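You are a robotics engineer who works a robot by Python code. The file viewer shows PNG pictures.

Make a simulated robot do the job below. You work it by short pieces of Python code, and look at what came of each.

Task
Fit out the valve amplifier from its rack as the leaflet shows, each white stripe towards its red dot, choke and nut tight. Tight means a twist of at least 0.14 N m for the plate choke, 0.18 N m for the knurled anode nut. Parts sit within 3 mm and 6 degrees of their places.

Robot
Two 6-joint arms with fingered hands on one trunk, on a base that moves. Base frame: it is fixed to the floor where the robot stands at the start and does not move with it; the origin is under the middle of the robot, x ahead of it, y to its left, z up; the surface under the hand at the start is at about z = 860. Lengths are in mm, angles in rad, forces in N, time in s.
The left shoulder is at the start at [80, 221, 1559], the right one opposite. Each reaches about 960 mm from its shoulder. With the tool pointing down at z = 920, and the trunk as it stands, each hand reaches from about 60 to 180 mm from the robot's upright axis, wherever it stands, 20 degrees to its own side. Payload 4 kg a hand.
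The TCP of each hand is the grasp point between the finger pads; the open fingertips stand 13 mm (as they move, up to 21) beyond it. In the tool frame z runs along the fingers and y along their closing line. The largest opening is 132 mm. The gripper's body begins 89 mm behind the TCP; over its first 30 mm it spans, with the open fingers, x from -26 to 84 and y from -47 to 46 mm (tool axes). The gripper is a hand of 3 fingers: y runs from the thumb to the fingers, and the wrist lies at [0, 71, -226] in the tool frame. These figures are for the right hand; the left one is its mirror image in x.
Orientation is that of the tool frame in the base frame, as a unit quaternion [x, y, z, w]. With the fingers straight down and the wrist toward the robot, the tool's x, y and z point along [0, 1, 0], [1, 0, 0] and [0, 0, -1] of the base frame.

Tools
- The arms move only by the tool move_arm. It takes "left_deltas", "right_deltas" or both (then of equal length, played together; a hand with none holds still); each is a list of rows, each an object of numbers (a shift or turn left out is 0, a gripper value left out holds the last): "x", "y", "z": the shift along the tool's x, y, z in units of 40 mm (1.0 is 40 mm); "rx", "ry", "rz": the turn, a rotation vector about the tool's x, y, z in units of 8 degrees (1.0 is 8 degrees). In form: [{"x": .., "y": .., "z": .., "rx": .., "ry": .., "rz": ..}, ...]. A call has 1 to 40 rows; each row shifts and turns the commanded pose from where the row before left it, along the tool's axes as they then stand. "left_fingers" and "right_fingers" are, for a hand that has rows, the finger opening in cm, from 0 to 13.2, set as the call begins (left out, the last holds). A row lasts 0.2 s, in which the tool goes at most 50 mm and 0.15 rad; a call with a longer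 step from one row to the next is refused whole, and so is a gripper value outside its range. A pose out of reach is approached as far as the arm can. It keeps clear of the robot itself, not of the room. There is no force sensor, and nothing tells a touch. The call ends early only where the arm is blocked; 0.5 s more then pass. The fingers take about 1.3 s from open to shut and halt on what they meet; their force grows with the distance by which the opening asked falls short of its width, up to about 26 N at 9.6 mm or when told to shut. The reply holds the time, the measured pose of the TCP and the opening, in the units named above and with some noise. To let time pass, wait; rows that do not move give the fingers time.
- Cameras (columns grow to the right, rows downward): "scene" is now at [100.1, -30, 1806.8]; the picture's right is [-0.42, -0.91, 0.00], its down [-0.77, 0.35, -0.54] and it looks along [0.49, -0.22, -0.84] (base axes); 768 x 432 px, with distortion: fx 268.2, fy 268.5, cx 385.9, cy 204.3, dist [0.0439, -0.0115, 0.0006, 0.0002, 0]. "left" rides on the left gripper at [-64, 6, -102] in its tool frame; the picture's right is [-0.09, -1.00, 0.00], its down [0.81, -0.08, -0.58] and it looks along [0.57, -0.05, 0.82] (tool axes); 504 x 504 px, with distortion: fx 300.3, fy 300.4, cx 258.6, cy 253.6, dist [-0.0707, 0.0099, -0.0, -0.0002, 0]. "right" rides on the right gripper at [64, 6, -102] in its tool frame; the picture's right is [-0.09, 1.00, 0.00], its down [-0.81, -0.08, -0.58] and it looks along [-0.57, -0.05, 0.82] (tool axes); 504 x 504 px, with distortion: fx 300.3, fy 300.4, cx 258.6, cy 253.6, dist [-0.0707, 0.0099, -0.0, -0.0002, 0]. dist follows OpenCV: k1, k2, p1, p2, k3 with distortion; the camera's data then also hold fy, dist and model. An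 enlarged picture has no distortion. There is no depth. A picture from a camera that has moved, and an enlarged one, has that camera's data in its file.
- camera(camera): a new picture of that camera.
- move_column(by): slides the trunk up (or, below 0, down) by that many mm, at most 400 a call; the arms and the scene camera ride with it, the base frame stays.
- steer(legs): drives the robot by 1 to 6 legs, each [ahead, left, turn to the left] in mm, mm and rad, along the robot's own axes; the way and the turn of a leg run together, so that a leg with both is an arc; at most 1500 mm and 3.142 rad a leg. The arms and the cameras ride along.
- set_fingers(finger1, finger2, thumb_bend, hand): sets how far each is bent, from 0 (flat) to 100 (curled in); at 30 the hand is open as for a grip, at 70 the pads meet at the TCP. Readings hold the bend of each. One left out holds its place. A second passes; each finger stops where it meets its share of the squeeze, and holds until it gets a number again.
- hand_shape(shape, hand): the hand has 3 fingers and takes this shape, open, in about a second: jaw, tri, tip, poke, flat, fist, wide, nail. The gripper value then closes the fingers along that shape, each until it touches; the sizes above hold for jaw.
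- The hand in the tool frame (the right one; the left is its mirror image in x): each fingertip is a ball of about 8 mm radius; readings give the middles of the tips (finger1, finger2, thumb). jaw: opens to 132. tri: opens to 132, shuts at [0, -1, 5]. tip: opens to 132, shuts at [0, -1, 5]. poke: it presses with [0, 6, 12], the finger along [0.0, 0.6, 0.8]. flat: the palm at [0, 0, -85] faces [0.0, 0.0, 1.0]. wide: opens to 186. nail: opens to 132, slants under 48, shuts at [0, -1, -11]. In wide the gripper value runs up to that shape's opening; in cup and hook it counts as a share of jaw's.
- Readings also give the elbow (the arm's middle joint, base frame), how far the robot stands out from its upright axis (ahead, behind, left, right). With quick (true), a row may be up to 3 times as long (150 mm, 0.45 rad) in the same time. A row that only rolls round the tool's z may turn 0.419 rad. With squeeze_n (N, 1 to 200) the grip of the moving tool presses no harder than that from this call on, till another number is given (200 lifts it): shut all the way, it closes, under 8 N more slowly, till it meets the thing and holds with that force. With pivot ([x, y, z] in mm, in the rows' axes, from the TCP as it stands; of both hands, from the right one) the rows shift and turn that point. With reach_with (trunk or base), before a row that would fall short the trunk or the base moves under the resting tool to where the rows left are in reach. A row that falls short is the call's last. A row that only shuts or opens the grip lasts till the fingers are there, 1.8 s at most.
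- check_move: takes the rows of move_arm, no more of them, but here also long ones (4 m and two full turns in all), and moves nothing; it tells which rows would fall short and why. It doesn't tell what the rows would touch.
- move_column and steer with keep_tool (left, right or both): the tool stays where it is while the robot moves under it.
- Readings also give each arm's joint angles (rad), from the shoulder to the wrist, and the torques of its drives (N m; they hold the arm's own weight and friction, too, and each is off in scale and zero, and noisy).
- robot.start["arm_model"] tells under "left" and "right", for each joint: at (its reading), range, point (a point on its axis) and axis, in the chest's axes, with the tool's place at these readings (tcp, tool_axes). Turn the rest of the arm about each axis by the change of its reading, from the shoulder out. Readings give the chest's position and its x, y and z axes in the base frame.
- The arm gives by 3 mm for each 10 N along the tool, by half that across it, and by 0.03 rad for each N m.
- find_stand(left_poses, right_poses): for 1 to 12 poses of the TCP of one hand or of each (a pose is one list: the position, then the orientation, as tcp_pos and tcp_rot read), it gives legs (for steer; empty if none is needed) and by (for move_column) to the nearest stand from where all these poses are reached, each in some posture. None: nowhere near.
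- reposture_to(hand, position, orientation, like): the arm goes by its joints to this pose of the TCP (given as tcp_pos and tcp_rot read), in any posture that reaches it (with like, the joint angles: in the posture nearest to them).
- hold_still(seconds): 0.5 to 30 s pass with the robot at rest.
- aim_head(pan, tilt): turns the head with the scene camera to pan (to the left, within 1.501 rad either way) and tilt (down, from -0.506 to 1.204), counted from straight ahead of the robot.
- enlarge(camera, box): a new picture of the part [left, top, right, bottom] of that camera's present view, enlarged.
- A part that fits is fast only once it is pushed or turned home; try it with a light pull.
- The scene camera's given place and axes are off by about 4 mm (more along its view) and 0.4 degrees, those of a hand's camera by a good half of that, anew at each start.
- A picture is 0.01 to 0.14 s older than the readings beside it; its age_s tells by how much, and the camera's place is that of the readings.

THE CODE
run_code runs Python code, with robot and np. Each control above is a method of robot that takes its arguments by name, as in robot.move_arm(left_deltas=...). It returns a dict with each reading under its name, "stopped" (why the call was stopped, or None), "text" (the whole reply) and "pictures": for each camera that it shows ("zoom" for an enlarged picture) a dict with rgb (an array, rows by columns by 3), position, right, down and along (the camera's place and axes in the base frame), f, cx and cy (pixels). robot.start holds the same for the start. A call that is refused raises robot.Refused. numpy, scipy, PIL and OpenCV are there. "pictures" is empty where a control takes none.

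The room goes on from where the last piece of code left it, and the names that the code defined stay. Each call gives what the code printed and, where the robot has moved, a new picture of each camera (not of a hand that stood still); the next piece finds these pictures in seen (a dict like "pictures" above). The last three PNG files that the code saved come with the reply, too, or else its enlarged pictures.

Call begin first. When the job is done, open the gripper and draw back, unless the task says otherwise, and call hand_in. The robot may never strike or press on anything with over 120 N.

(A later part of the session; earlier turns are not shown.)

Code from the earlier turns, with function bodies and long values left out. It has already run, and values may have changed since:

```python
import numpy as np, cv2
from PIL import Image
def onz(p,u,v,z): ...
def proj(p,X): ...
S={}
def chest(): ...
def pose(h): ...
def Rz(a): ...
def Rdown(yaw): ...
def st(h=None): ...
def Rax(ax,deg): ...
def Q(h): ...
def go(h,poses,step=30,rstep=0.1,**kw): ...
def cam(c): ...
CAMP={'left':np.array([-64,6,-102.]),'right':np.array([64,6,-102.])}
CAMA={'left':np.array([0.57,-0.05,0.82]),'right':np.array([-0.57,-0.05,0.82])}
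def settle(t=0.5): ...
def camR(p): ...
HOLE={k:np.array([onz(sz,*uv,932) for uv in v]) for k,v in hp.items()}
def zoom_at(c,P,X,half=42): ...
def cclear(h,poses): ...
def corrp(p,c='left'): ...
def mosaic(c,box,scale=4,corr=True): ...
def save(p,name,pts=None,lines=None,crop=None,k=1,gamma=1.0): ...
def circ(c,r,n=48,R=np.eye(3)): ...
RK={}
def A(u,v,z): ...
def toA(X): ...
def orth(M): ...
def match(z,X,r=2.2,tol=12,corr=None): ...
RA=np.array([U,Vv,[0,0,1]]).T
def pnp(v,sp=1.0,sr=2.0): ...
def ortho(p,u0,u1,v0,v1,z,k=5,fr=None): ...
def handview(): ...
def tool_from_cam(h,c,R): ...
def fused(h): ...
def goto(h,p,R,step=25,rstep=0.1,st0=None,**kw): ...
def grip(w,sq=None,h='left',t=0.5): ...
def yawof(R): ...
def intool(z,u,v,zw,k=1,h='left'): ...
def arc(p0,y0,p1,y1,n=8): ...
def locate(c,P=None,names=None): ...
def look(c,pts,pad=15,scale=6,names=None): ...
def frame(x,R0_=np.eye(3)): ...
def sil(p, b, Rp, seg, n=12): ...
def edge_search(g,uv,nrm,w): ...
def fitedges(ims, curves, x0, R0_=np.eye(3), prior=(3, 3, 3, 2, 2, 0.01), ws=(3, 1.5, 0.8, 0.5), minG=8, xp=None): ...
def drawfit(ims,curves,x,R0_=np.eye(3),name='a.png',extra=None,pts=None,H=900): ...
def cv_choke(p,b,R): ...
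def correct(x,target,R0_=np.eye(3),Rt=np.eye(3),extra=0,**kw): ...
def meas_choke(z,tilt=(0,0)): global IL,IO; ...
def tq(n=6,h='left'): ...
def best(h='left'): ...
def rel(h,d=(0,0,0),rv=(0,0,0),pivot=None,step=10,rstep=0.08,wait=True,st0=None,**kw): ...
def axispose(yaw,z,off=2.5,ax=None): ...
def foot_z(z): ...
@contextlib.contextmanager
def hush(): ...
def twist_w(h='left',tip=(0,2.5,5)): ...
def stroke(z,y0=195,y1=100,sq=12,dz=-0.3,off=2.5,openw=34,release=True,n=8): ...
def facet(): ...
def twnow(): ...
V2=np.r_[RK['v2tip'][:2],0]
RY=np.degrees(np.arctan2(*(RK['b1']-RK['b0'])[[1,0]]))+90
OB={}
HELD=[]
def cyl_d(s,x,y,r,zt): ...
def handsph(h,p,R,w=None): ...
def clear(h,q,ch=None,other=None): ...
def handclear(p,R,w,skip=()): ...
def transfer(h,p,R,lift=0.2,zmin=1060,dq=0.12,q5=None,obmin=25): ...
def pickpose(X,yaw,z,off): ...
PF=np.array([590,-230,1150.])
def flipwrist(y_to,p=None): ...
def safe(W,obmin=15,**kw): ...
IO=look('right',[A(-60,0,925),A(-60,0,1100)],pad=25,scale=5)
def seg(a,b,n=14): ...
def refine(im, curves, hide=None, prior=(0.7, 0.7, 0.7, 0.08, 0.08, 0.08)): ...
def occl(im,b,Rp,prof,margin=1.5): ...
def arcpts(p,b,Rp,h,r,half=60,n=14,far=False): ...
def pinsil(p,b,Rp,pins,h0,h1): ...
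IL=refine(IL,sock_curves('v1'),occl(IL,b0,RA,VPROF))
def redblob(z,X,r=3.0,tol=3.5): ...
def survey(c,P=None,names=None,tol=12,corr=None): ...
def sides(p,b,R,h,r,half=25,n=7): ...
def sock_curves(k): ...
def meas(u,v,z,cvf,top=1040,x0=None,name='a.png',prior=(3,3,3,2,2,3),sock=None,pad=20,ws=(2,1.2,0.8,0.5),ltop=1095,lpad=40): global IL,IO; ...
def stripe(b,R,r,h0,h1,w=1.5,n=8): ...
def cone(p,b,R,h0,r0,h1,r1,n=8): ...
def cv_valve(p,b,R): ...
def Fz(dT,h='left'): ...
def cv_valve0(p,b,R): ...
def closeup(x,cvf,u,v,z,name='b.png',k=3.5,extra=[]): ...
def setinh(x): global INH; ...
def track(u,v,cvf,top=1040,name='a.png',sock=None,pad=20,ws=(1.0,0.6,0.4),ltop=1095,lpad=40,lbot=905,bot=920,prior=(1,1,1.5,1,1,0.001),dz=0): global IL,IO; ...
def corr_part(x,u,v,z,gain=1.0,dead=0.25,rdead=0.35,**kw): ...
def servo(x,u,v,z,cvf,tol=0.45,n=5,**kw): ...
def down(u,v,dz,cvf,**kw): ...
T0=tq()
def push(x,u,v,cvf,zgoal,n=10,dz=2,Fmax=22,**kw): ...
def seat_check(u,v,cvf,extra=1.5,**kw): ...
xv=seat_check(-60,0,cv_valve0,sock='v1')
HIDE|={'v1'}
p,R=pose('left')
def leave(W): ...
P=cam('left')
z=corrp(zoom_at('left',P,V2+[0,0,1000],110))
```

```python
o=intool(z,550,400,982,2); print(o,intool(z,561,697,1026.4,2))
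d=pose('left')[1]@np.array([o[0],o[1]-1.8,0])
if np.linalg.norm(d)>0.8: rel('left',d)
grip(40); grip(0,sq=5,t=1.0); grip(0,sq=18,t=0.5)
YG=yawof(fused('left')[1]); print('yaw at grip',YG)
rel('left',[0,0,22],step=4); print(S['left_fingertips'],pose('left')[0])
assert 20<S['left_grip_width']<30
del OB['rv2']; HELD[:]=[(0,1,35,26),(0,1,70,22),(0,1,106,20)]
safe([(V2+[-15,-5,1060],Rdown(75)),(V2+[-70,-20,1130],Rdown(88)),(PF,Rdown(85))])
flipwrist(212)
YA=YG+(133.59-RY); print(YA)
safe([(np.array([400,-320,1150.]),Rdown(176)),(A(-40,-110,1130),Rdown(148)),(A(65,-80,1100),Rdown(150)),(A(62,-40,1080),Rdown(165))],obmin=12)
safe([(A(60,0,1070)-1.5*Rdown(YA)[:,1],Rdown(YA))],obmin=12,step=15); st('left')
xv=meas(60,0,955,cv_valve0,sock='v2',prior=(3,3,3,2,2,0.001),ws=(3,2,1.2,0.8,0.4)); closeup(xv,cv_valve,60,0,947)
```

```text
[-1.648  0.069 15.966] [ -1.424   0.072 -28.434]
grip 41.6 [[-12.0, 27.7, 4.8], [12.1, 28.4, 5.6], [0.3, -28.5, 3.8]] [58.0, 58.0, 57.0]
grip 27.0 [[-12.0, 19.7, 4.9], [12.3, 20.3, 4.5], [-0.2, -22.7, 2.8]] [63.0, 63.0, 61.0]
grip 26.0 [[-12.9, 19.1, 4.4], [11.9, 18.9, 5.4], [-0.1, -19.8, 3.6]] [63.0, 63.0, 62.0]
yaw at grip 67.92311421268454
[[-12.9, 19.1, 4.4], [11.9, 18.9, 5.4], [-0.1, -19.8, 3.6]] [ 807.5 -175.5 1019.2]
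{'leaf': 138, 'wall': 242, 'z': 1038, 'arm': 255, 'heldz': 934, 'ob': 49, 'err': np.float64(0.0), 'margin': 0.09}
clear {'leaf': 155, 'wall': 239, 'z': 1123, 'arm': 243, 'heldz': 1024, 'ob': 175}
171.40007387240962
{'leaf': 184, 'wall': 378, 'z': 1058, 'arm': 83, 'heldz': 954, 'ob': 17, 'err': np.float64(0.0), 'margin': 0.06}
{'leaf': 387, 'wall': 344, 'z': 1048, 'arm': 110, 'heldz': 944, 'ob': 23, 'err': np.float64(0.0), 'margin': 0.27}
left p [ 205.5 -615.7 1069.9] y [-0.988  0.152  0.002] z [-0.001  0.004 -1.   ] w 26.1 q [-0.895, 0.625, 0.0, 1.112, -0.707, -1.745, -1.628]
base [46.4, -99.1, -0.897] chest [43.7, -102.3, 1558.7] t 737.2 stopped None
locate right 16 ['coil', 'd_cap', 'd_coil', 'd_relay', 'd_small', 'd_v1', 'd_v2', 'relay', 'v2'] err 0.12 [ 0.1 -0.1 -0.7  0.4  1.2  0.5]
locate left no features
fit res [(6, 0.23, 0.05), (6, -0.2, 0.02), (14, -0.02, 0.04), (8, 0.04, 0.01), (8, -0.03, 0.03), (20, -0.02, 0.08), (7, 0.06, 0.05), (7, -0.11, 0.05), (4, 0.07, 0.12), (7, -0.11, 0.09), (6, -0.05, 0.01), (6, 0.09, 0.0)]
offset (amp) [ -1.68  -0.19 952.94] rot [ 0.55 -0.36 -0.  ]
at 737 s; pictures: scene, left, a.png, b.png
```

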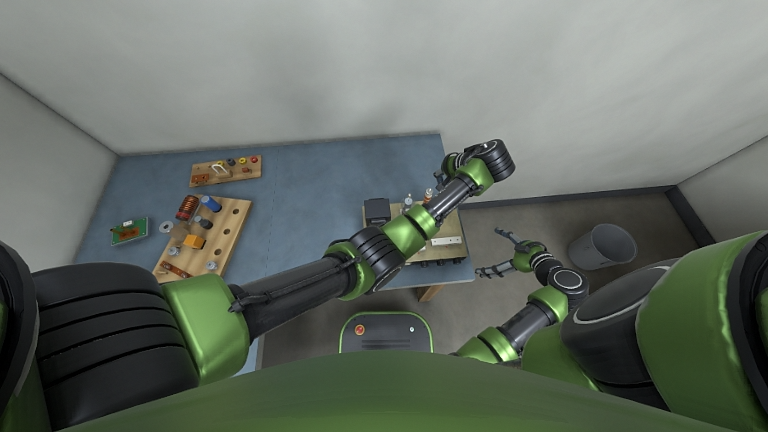

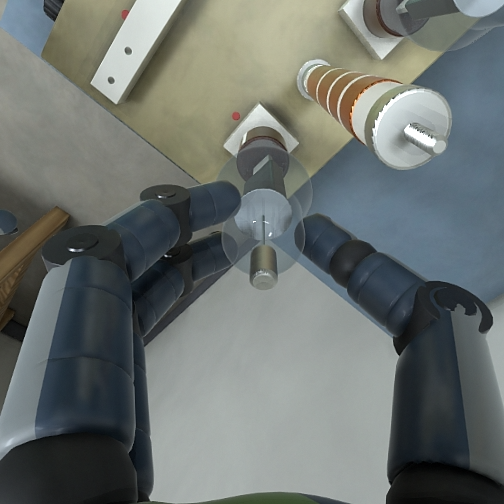

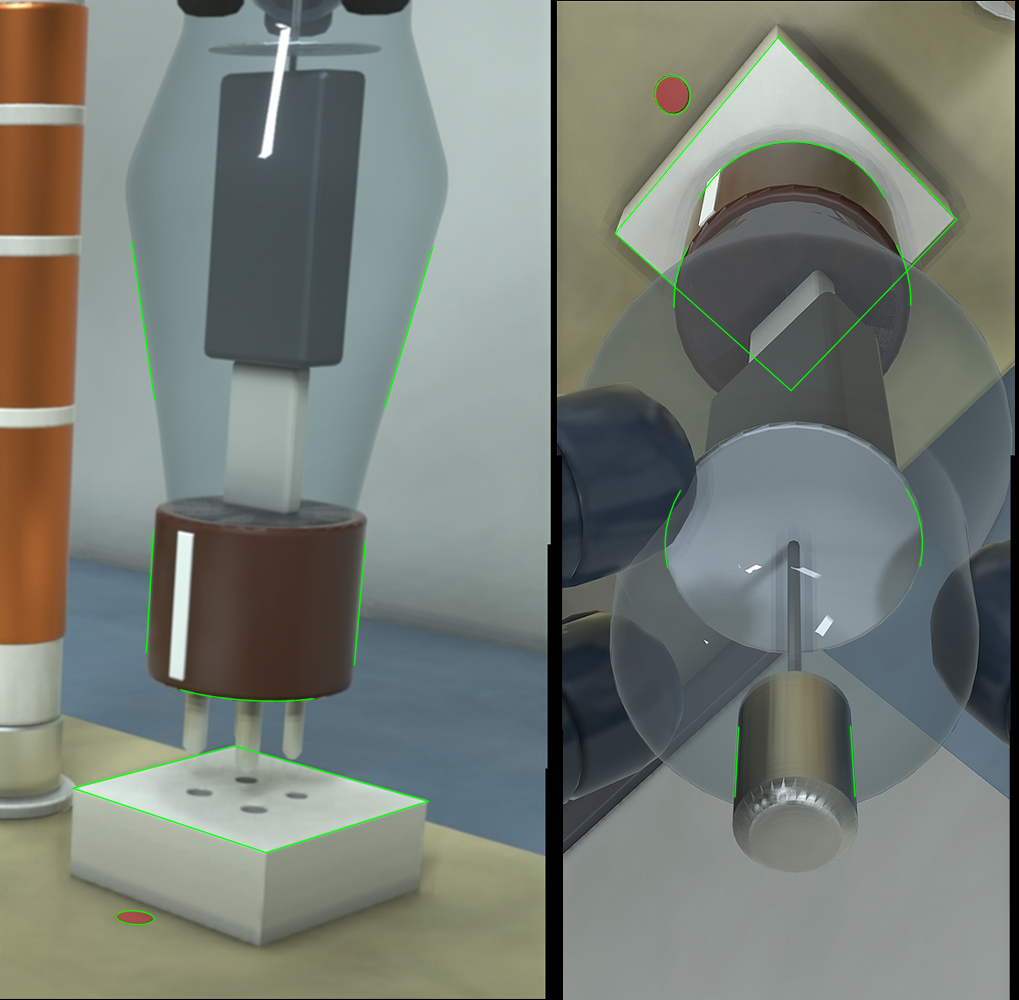

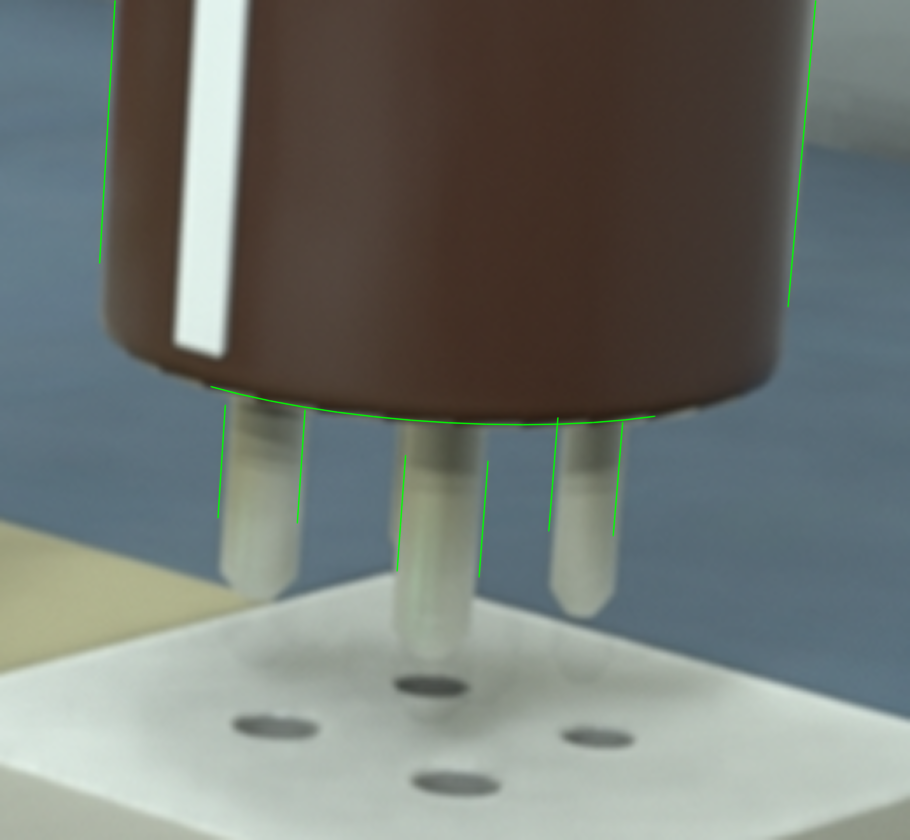

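```python
lib25=r'''
def _survey0(c,P,names,tol,corr):
    obs=[]
    for k,X in HOLE.items():
        if k not in names: continue
        uv=np.atleast_2d(proj(P,X)); ok=((X-P['position'])@P['along']>30)&(uv.min(1)>8)&(uv.max(1)<496); ids=np.flatnonzero(ok)
        if len(ids)<2: continue
        uv=uv[ok]; half=int(min(250,max(42,np.abs(uv-uv.mean(0)).max()+16))); z=zoom_at(c,P,X[ok].mean(0),half)
        for i,b in match(z,X[ok],tol=tol,corr=corr).items(): obs.append((k,int(ids[i]),(b[0]-z['cx'])/z['f'],(b[1]-z['cy'])/z['f'],b[2]/z['f']))
    return dict(cam=c,pos=np.array(P['position']),R=camR(P),obs=obs,tcp=pose(c),q=Q(c),chest=chest())
LOC={}
def locate(c,P=None,names=None):
    P=P or cam(c); names=names or [k for k in HOLE if k not in HIDE]
    v=survey(c,P,names=names,tol=4,corr=lambda z:corrp(z,c)); LOC[c]=sorted(set(o[0] for o in v['obs']))
    if len(v['obs'])<1:
        print('locate',c,'no features'); Pc=corrp(P,c); return P,Pc['position'],orth(camR(Pc))
    cc,R,err,e=pnp(v)
    if err>0.3:
        Y=(np.array([HOLE[o[0]][o[1]] for o in v['obs']])-cc)@R; r=np.linalg.norm((Y[:,:2]/Y[:,2:]-np.array([o[2:4] for o in v['obs']]))*Y[:,2:],axis=1)
        v['obs']=[o for o,k in zip(v['obs'],r) if k<0.3]
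        if len(v['obs'])>=2: cc,R,err,e=pnp(v)
    print('locate',c,len(v['obs']),LOC[c],'err %.2f'%err,e.round(1))
    return P,cc,R
def stripe_yaw(im,x,r,h0,h1,span=12):
    b,Rp=frame(x,RA); a=np.radians(np.arange(-span*2,span*2,0.2)); hs=np.linspace(h0,h1,20); aa,hh=np.meshgrid(a,hs)
    X=b+np.c_[r*np.sin(aa.ravel()),-r*np.cos(aa.ravel()),hh.ravel()]@Rp.T; m=proj(im,X).astype(np.float32)
    g=cv2.remap(im['rgb'],m[:,0].reshape(aa.shape),m[:,1].reshape(aa.shape),cv2.INTER_LINEAR).astype(float).min(2).mean(0)
    th=(g.max()+np.median(g))/2; j=g.argmax(); l=j; r_=j
    while l>0 and g[l-1]>th: l-=1
    while r_<len(g)-1 and g[r_+1]>th: r_+=1
    return np.degrees([a[l],a[r_]]).round(1)
'''
open('lib25.py','w').write(lib25); exec(lib25)
xv=meas(60,0,955,cv_valve0,x0=xv,sock='v2',prior=(3,3,3,2,2,0.001),ws=(1.2,0.8,0.4),name=None)
print('stripe obs',stripe_yaw(IO,xv,17.3,5,22),'left',stripe_yaw(IL,xv,17.3,5,20))
x2=fitedges([IO,IL],cv_valve,xv,RA,prior=(.3,.3,.3,.3,.3,5),ws=(0.6,0.5,0.4)); print(x2-xv); closeup(x2,cv_valve,60,0,947)
```

```text
locate right 16 ['coil', 'd_cap', 'd_coil', 'd_relay', 'd_small', 'd_v1', 'd_v2', 'relay', 'v2'] err 0.15 [ 0.1 -0.1 -0.7  0.3  1.2  0.6]
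locate left 1 ['d_v2'] err 0.00 [ 0.1 -0.1  0.  -0.1 -0.1  0. ]
fit res [(6, 0.25, 0.04), (6, -0.16, 0.02), (14, -0.01, 0.04), (8, 0.04, 0.0), (8, -0.02, 0.01), (20, -0.02, 0.08), (7, 0.07, 0.03), (7, -0.12, 0.04), (4, 0.09, 0.11), (7, -0.13, 0.07), (6, -0.04, 0.0), (6, 0.08, 0.0)]
offset (amp) [ -1.71  -0.02 952.91] rot [ 0.48 -0.37 -0.  ]
stripe obs [-7.8  3.2] left [-7.6  2. ]
fit res [(6, 0.28, 0.04), (6, -0.12, 0.03), (14, 0.01, 0.04), (6, 0.1, 0.16), (6, -0.02, 0.03), (6, -0.07, 0.17), (6, -0.1, 0.03), (6, -0.06, 0.12), (6, 0.02, 0.06), (8, 0.04, 0.01), (8, -0.03, 0.0), (20, -0.06, 0.08), (7, 0.06, 0.04), (7, -0.12, 0.04), (3, 0.09, 0.05), (7, -0.12, 0.06), (6, -0.02, 0.01), (6, 0.08, 0.0)]
[-0.003 -0.063 -0.012 -0.061  0.01  -2.645]
at 737 s; pictures: b.png
```

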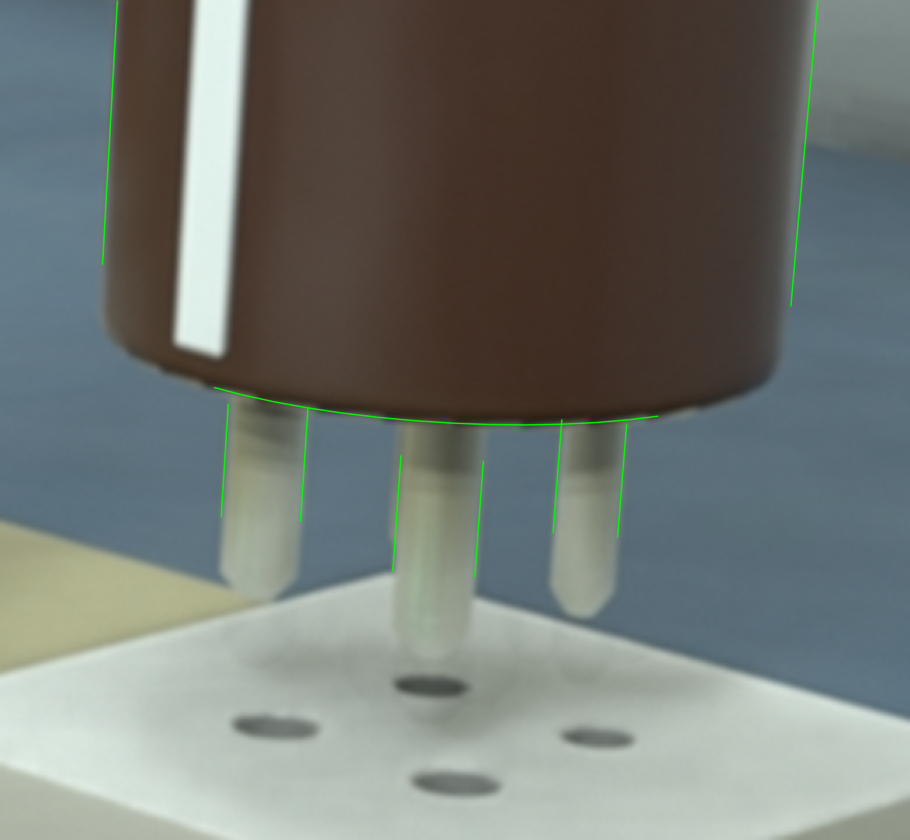

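```python
xv[5]=-2.5; setinh(xv)
xv=servo(xv,60,0,949.5,cv_valve0,sock='v2',tol=0.6); print('stripe',stripe_yaw(IO,xv,17.3,5,22),LOC)
T0=tq()
if np.linalg.norm((toA(xv[:3])-[60,0,0])[:2])<0.8: xv=down(60,0,6,cv_valve0,sock='v2')
closeup(xv,cv_valve,60,0,942)
```

```text
part [  0.33   0.58 950.85] rot [-0.1   0.08  0.2 ] | vs predicted [ 0.01  0.13  0.6  -0.01  0.01]
part [  0.34  -0.51 949.47] rot [-0.03  0.11  0.16] | vs predicted [0.02 0.09 0.42 0.16 0.01]
part [  0.37  -0.47 949.56] rot [-0.04  0.11  0.16] | vs predicted [ 0.01 -0.02 -0.02 -0.02 -0.  ]
stripe [-4.8  5.8] {'right': ['cap', 'coil', 'd_cap', 'd_coil', 'd_relay', 'd_small', 'd_v1', 'd_v2', 'relay'], 'left': ['d_v2']}
part [ -0.05  -0.06 943.62] rot [-0.05  0.25  0.23] | vs predicted [-0.22 -0.07 -0.43  0.01  0.12]
   down 6 tcp z 1059.2 F [-0.1  0.  -1.9] None [[-11.7, 19.3, 4.4], [11.9, 19.1, 4.4], [-0.7, -20.6, 2.7]]
at 747 s; pictures: scene, left, a.png, b.png
```

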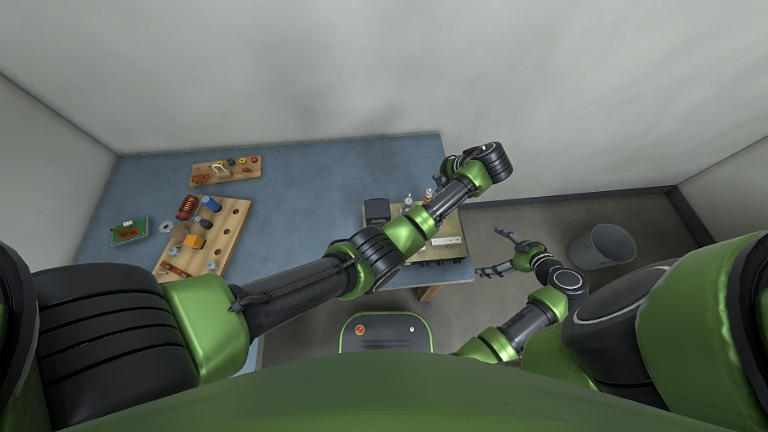

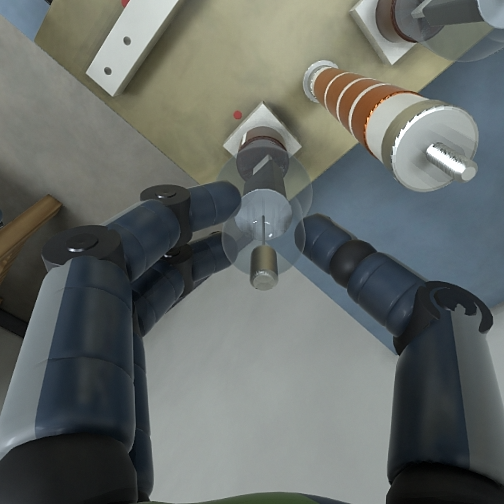

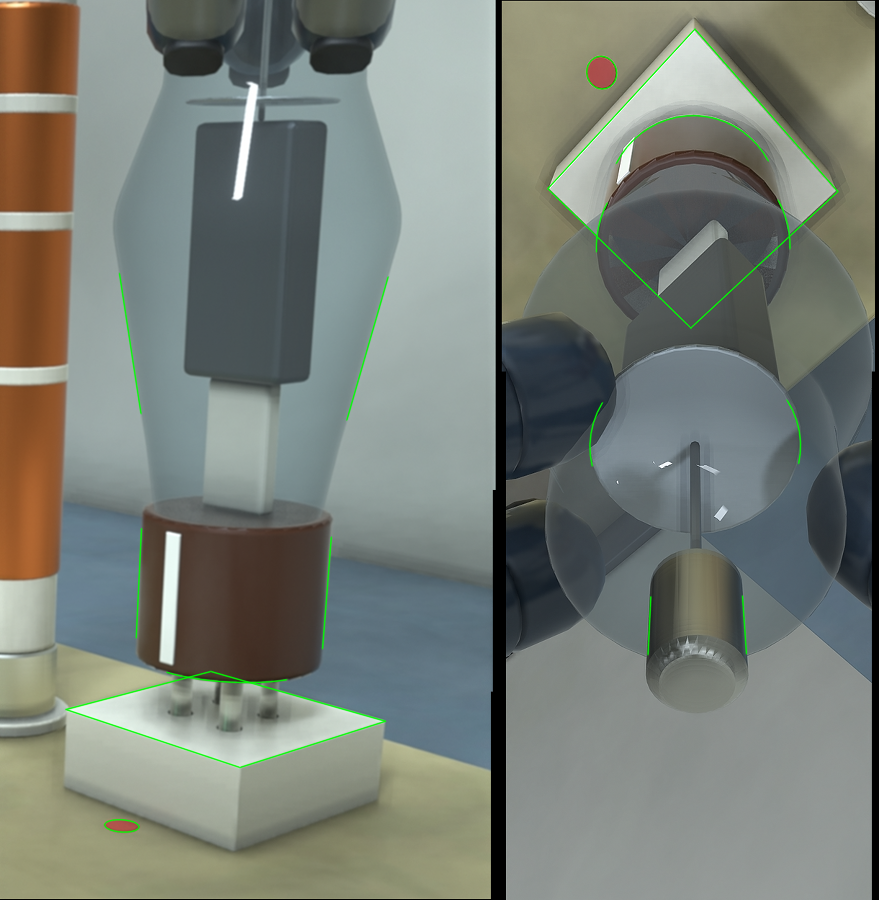

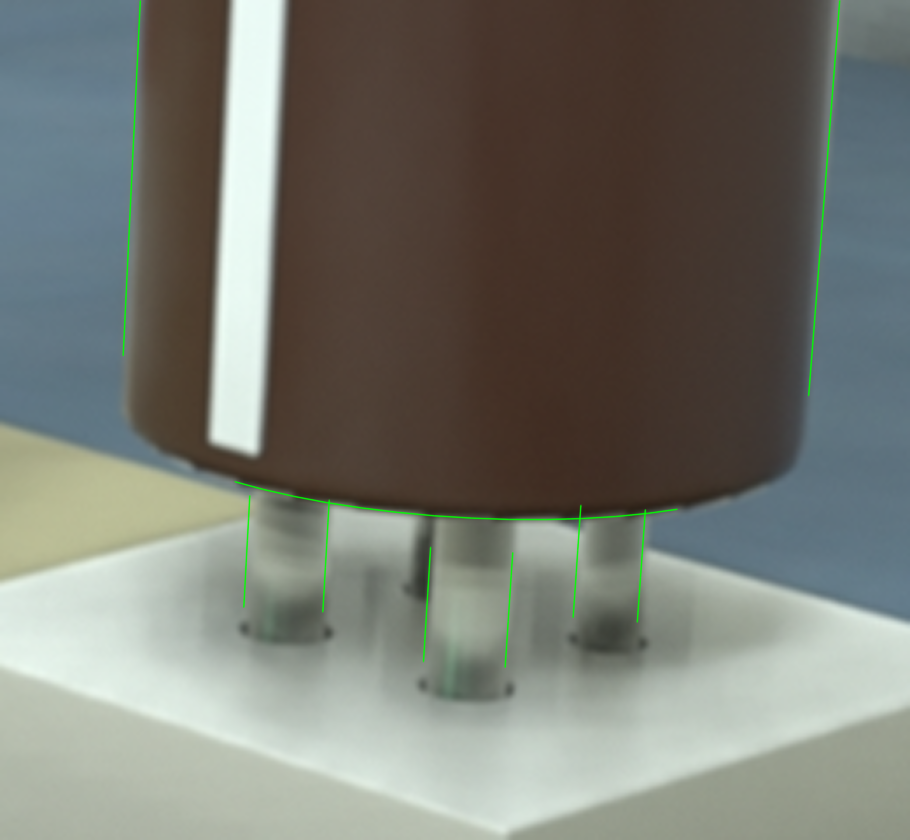

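```python
HIDE|={'v2'}
xv=push(xv,60,0,cv_valve0,932.9,n=11,dz=2.2,Fmax=24,sock='v2',ws=(1.5,0.8,0.4))
if xv[2]<932.9:
    xv=seat_check(60,0,cv_valve0,extra=1.2,sock='v2')
    grip(52); HELD[:]=[]; OB['v2']=(*A(60,0,0)[:2],25,1076); print(handclear(*pose('left'),52,skip=['v2']))
```

```text
part [ -0.06  -0.08 942.66] rot [-0.25 -0.02  0.28] | vs predicted [ 0.49 -0.34 -0.16 -0.17 -0.25]
   tcp z 1058.4 F [-0.4 -0.1 -4. ] None [[-11.5, 17.5, 4.1], [11.9, 19.1, 4.4], [-0.7, -20.6, 2.7]]
part [  0.05  -0.13 941.92] rot [-0.09 -0.16  0.2 ] | vs predicted [-0.02  0.42  0.16  0.27  0.02]
   tcp z 1058.2 F [-0.5  0.  -5.7] None [[-11.5, 17.5, 4.1], [11.9, 19.1, 4.4], [-0.7, -20.6, 2.7]]
part [  0.1    0.01 939.25] rot [ 0.09 -0.14  0.19] | vs predicted [ 0.02  0.38 -0.27  0.   -0.02]
   tcp z 1056.1 F [-0.4 -0.  -4.6] None [[-11.5, 17.5, 4.1], [11.9, 19.1, 4.4], [-0.2, -20.2, 2.8]]
part [  0.15  -0.04 938.45] rot [ 0.35 -0.39  0.17] | vs predicted [ 0.44  0.4  -0.35  0.37 -0.24]
   tcp z 1054.3 F [-0.5 -0.  -8.1] None [[-11.5, 17.5, 4.1], [11.9, 19.1, 4.4], [0.0, -20.4, 2.5]]
part [  0.05   0.02 937.98] rot [ 0.16 -0.08  0.13] | vs predicted [-0.48 -0.3  -0.15 -0.11  0.24]
   tcp z 1053.1 F [ -0.1  -0.2 -10.8] None [[-11.5, 17.5, 4.1], [11.9, 19.1, 4.4], [0.0, -20.4, 2.5]]
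part [  0.11  -0.09 937.27] rot [ 0.08 -0.54  0.16] | vs predicted [ 0.59  0.12  0.75  0.04 -0.46]
   tcp z 1052.2 F [  0.3  -0.2 -13.3] None [[-11.6, 18.4, 4.0], [11.9, 19.1, 4.4], [-0.3, -20.4, 1.9]]
part [  0.14  -0.09 936.57] rot [ 0.5  -0.46  0.21] | vs predicted [-0.1   0.89  0.37  0.54  0.15]
   tcp z 1051.3 F [ -0.3  -0.2 -15.9] None [[-11.6, 18.4, 4.0], [11.9, 19.1, 4.4], [-0.1, -19.8, 3.2]]
part [  0.11  -0.08 932.67] rot [ 0.74 -0.16  0.23] | vs predicted [-0.32  0.3   0.12  0.18  0.2 ]
   tcp z 1047.3 F [ -0.1  -0.8 -13. ] None [[-11.6, 18.4, 4.0], [11.9, 19.1, 4.4], [-0.1, -19.8, 3.2]]
part [  0.1   -0.16 932.65] rot [ 0.41 -0.39  0.26] | vs predicted [ 0.31 -0.63 -0.34 -0.34 -0.16]
   tcp z 1048.2 F [ -0.7  -0.5 -14.7] None [[-11.6, 18.4, 4.0], [11.9, 19.1, 4.4], [-0.1, -19.8, 3.2]]
part [ -0.1   -0.2  932.64] rot [-0.02 -0.    0.28] | vs predicted [-0.66 -1.2   0.06 -0.79  0.23]
pull [ 0.3 -0.3  7.4] after 12 mm
grip 51.5 [[-11.6, 33.2, 5.2], [12.1, 33.0, 4.9], [-0.1, -34.4, 3.9]] [55.0, 55.0, 54.0]
[('choke', 23.3), ('v1', 56.2), ('trafo', 133.9)]
at 793 s; pictures: scene, left, a.png
```

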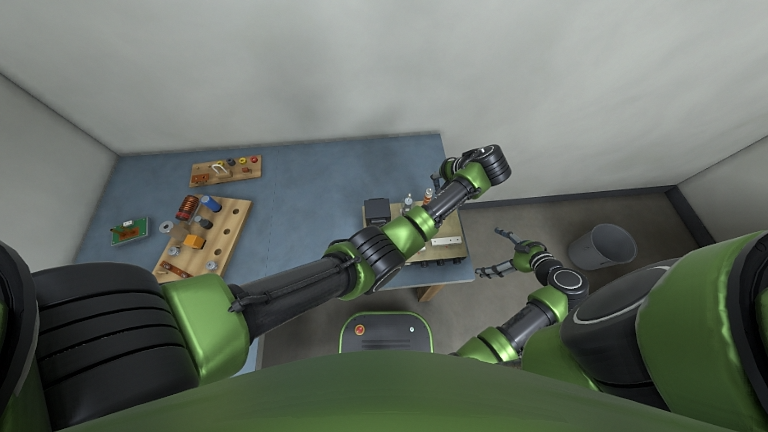

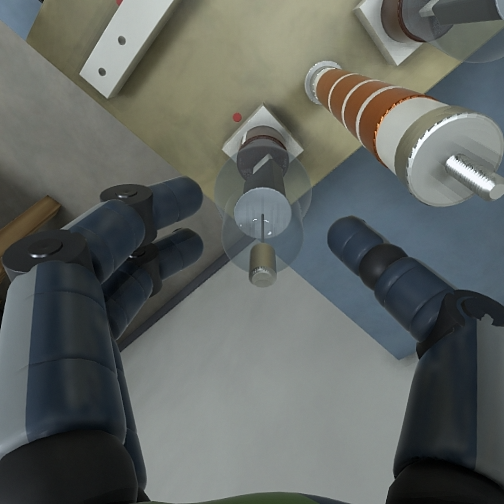

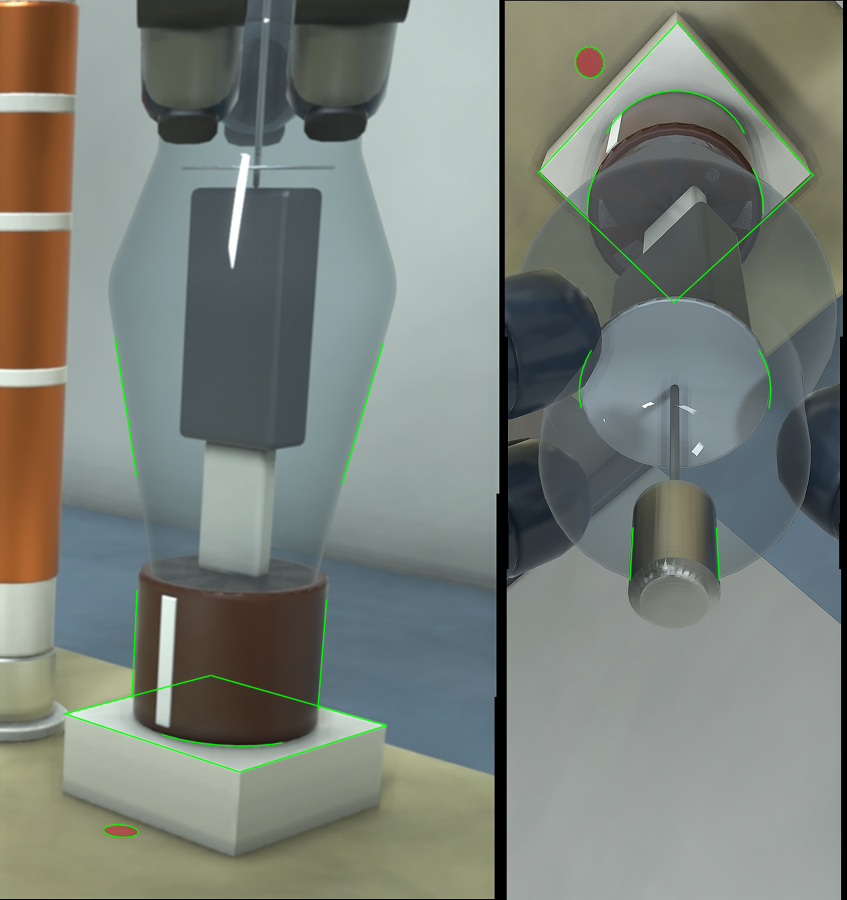

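```python
p,R=pose('left')
leave([(p+[0,0,50],R),(p+[0,0,95],Rdown(160))])
safe([(A(50,-60,1165),Rdown(140)),(np.array([400,-340,1150.]),Rdown(172)),(PF,Rdown(212)),(np.array([720,40,1060.]),Rdown(212))],left_fingers=8)
RR=Rz(RY-90); OR_=np.r_[RK['b0'][:2],0]
def Rk(a,b,z): return OR_+RR@np.array([a,b,z],float)
def toR(X): return (np.array(X)-OR_)@RR
R=Rdown(225)@Rax([0,1,0],-22); a=R@CAMA['left']; c=Rk(70,110,885)-a*270; p=c-R@CAMP['left']; print(p,a)
safe([(p,R)])
M1=mosaic('left',[70,70,440,440],4)
Image.fromarray(ortho(M1,-10,190,-10,230,885,4,fr=(OR_,RR))).save('a.png')
for k in ('capA','capB','nut','s0','s1','s2','can'): print(k,toR(RK[k]).round(1))
```

```text
{'leaf': 86, 'wall': 357, 'z': 1038, 'arm': 121, 'ob': 51, 'err': np.float64(0.0), 'margin': 0.08}
[ 731.151   66.141 1029.383] [ 0.192 -0.121 -0.974]
{'leaf': 89, 'wall': 329, 'z': 1007, 'arm': 278, 'ob': 109, 'err': np.float64(0.0), 'margin': 0.38}
capA [ 75.6  32.9 901.6]
capB [105.7 177.2 901.8]
nut [ 28.1  24.2 898.4]
s0 [ 27.5  80.1 886.2]
s1 [ 45.  137.3 886.3]
s2 [ 62.4 194.6 885.8]
can [164.2 175.3 972.8]
at 806 s; pictures: scene, left, a.png
```

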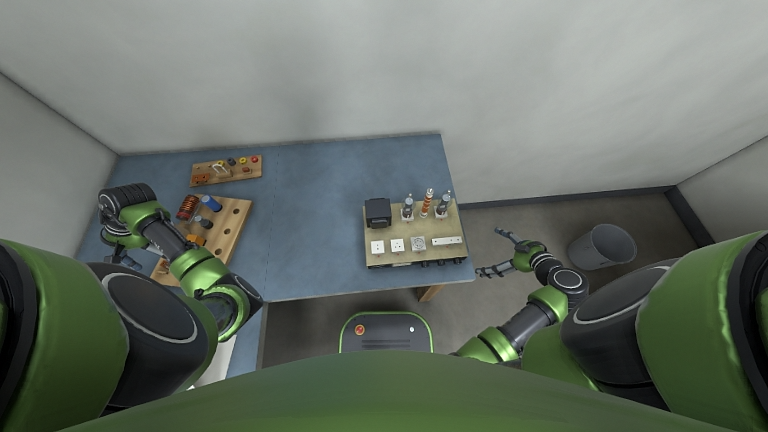

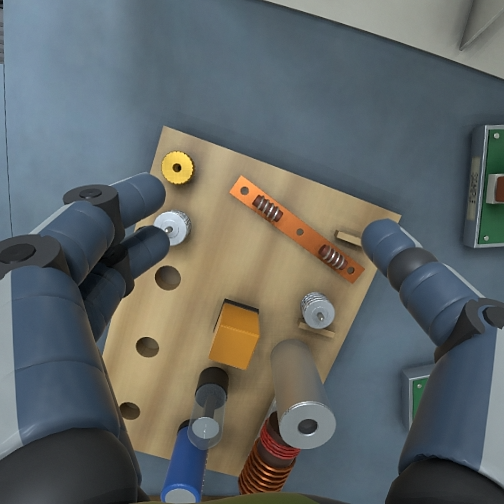

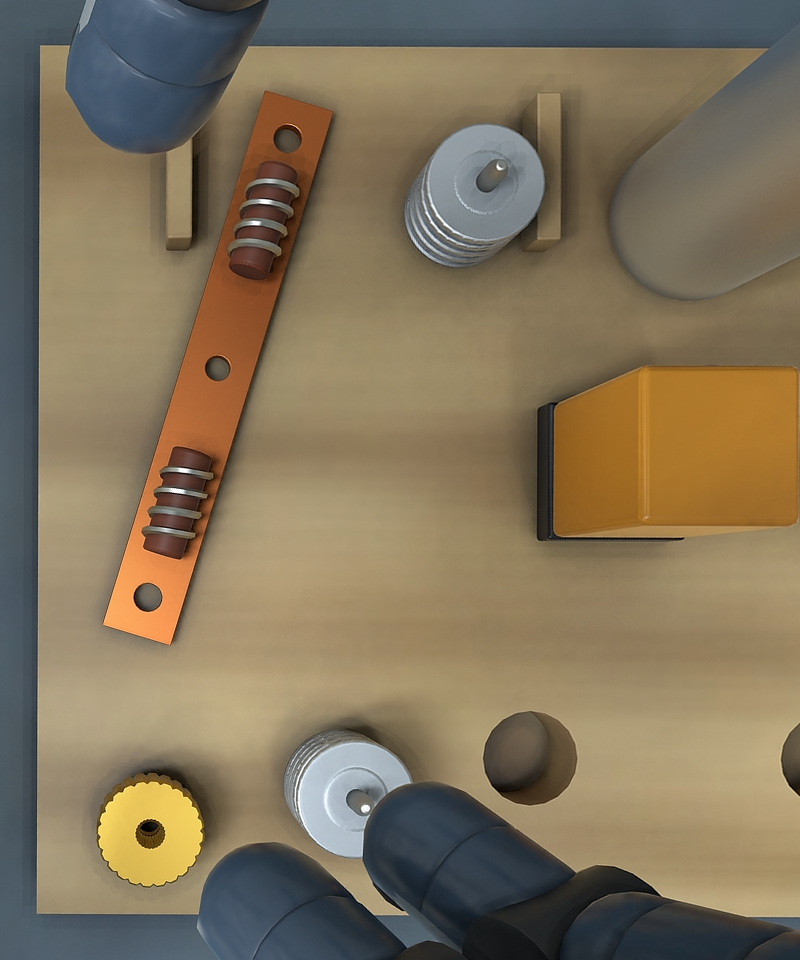

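```python
CA=RK['capA'].copy(); CB=RK['capB'].copy()
OB['nut']=(*RK['nut'][:2],13,899)
print(handclear(*pickpose(CA,212,902,1.7),46))
safe([pickpose(CA,212,980,1.7)],left_fingers=4.6)
goto('left',*pickpose(CA,212,925,1.7),step=15)
def topview(X,r,half=70):
    P=cam('left'); z=corrp(zoom_at('left',P,X,half)); z['cam']='left'
    x=fitedges([z],lambda p,b,R:[circ(b,r,40)[:-1]],np.r_[X,0,0,0],prior=(3,3,3,.001,.001,.001),ws=(3,1.5,0.7,0.4))
    p,R=tool_from_cam('left',z['position'],orth(camR(z))); o=R.T@(x[:3]-p); print('top at',x[:3].round(1),'in tool',o.round(2))
    save(z,'a.png',k=1.6,lines=[circ(x[:3],r)]); return o
o=topview(CA,13.8)
```

```text
[('nut', 19.6), ('rrelay', 36.2), ('rcan', 88.5)]
{'leaf': 96, 'wall': 352, 'z': 958, 'arm': 241, 'ob': 55, 'err': np.float64(0.0), 'margin': 0.5}
fit res [None]
top at [699.9   0.6 901.6] in tool [-0.77  1.75 22.27]
at 810 s; pictures: scene, left, a.png
```

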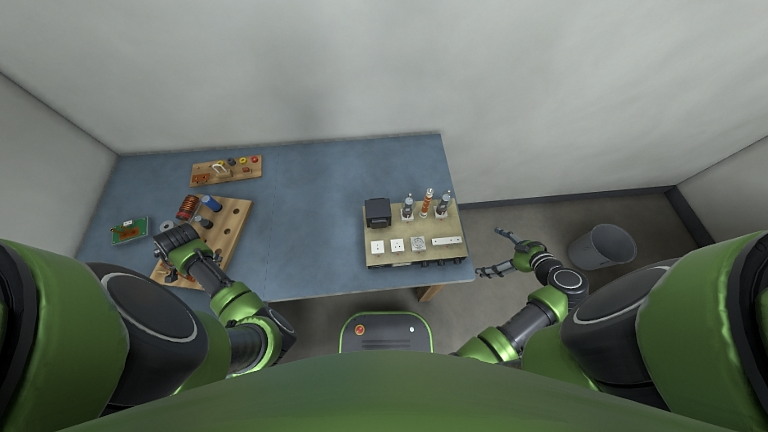

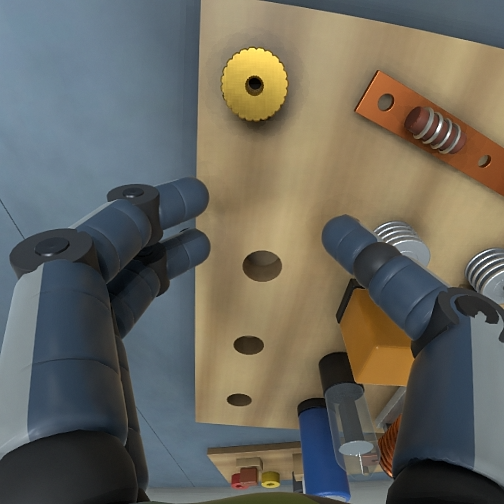

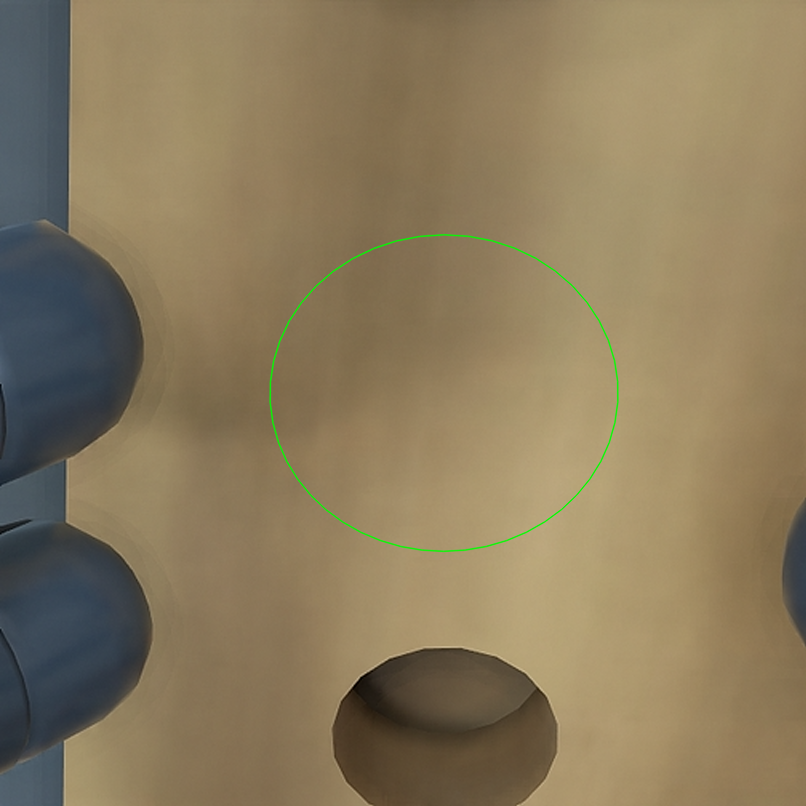

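```python
st('left')
goto('left',*pickpose(CA,212,1000,1.7),step=20,left_fingers=10)
R=Rdown(225)@Rax([0,1,0],-22); a=R@CAMA['left']; c=Rk(70,110,885)-a*270; p=c-R@CAMP['left']
safe([(p,R)],left_fingers=13)
M2=mosaic('left',[70,70,440,440],4)
Image.fromarray(np.hstack([ortho(M1,-10,190,-10,230,885,3,fr=(OR_,RR)),ortho(M2,-10,190,-10,230,885,3,fr=(OR_,RR))])).save('a.png')
```

```text
left p [702.1  -0.4 924. ] y [-0.845 -0.535  0.003] z [-0.    -0.004 -1.   ] w 45.7 q [0.864, -0.017, 0.0, 1.606, -0.429, -1.026, -2.426]
base [46.4, -99.1, -0.897] chest [47.7, -100.0, 1559.3] t 809.9 stopped None
{'leaf': 97, 'wall': 329, 'z': 989, 'arm': 264, 'ob': 85, 'err': np.float64(0.0), 'margin': 0.49}
at 814 s; pictures: scene, left, a.png
```

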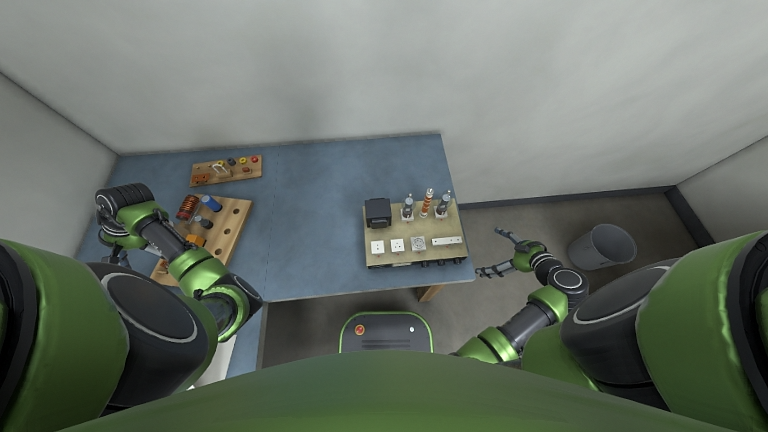

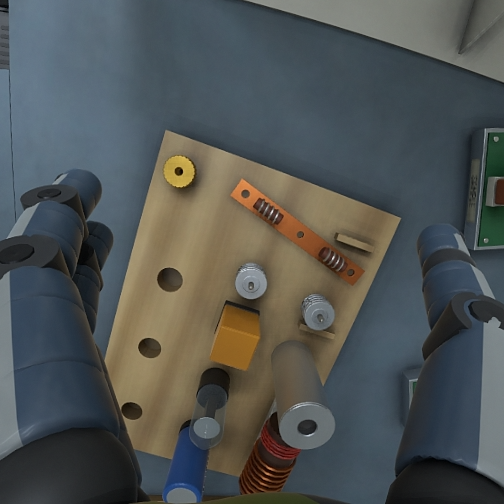

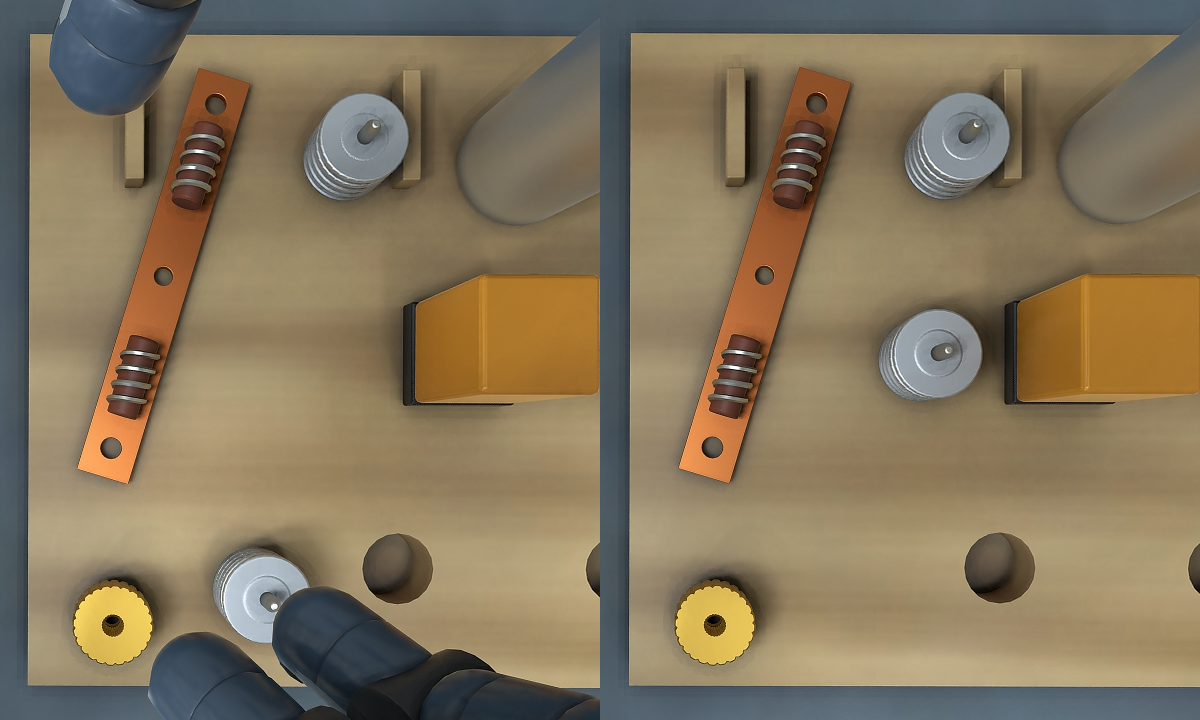

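```python
X=Rk((942-600)/3-10,230-351/3,885); CA=onz(M2,*proj(M2,X),901.6); print(CA,toR(CA))
OB['rrelay']=(*Rk(142,113,0)[:2],19,935)
print(handclear(*pickpose(CA,207,902,1.7),44))
safe([pickpose(CA,207,980,1.7)],left_fingers=4.4)
o=topview(CA,13.8)
goto('left',*pickpose(CA,207,935,1.7),step=15)
o=topview(CA,13.8)
```

```text
[778.99   20.003 901.6  ] [ 98.51  111.063 901.6  ]
[('rrelay', 16.7), ('rcan', 29.9), ('nut', 49.5)]
{'leaf': 86, 'wall': 328, 'z': 958, 'arm': 293, 'ob': 33, 'err': np.float64(0.0), 'margin': 0.37}
fit res [(40, -0.0, 0.14)]
top at [777.2  19.3 900.7] in tool [ 3.11  3.86 79.13]
fit res [(40, -0.0, 0.1)]
top at [776.4  19.9 900.4] in tool [-1.86  2.14 33.27]
at 818 s; pictures: scene, left, a.png
```

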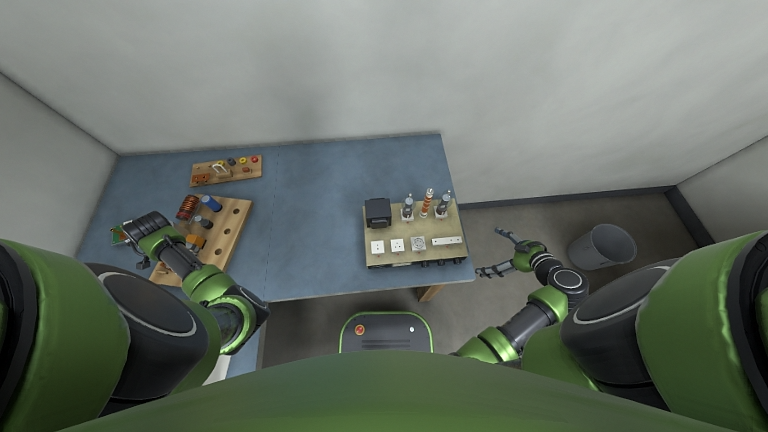

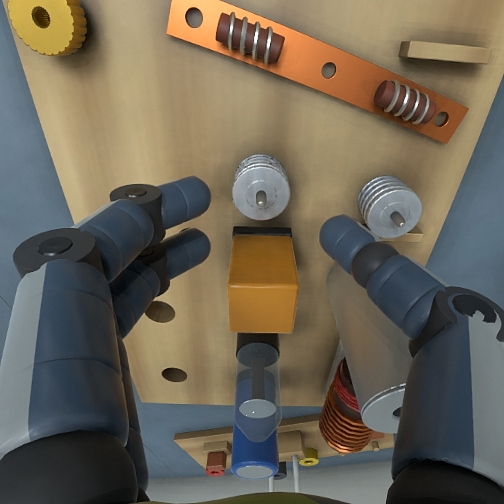

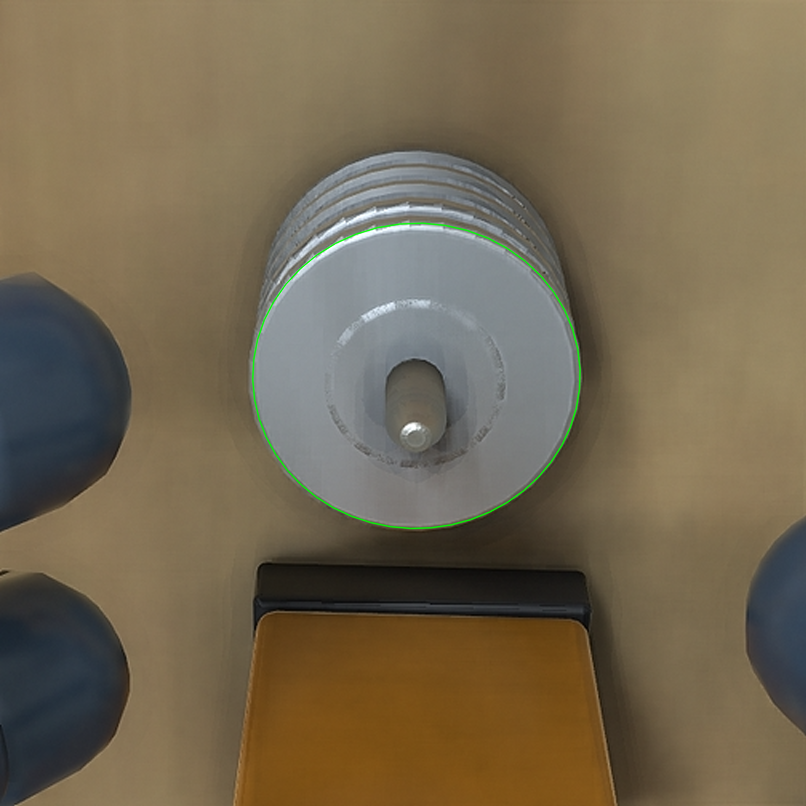

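```python
Rt=pose('left')[1]; rel('left',Rt@np.array([o[0]-0.3,o[1]-1.7,0])); rel('left',[0,0,-32.3],step=8); st('left')
o=topview(np.r_[776.5,19.8,901],13.8,90)
```

```text
left p [780.1  20.7 901.6] y [-0.892 -0.451 -0.007] z [ 0.007  0.003 -1.   ] w 43.5 q [0.925, 0.194, 0.0, 1.285, -0.37, -0.857, -2.548]
base [46.4, -99.1, -0.897] chest [46.5, -100.5, 1559.1] t 820.6 stopped None
fit res [(40, 0.0, 0.08)]
top at [776.9  20.2 899.9] in tool [-0.04  2.47  0.64]
at 821 s; pictures: scene, left, a.png
```

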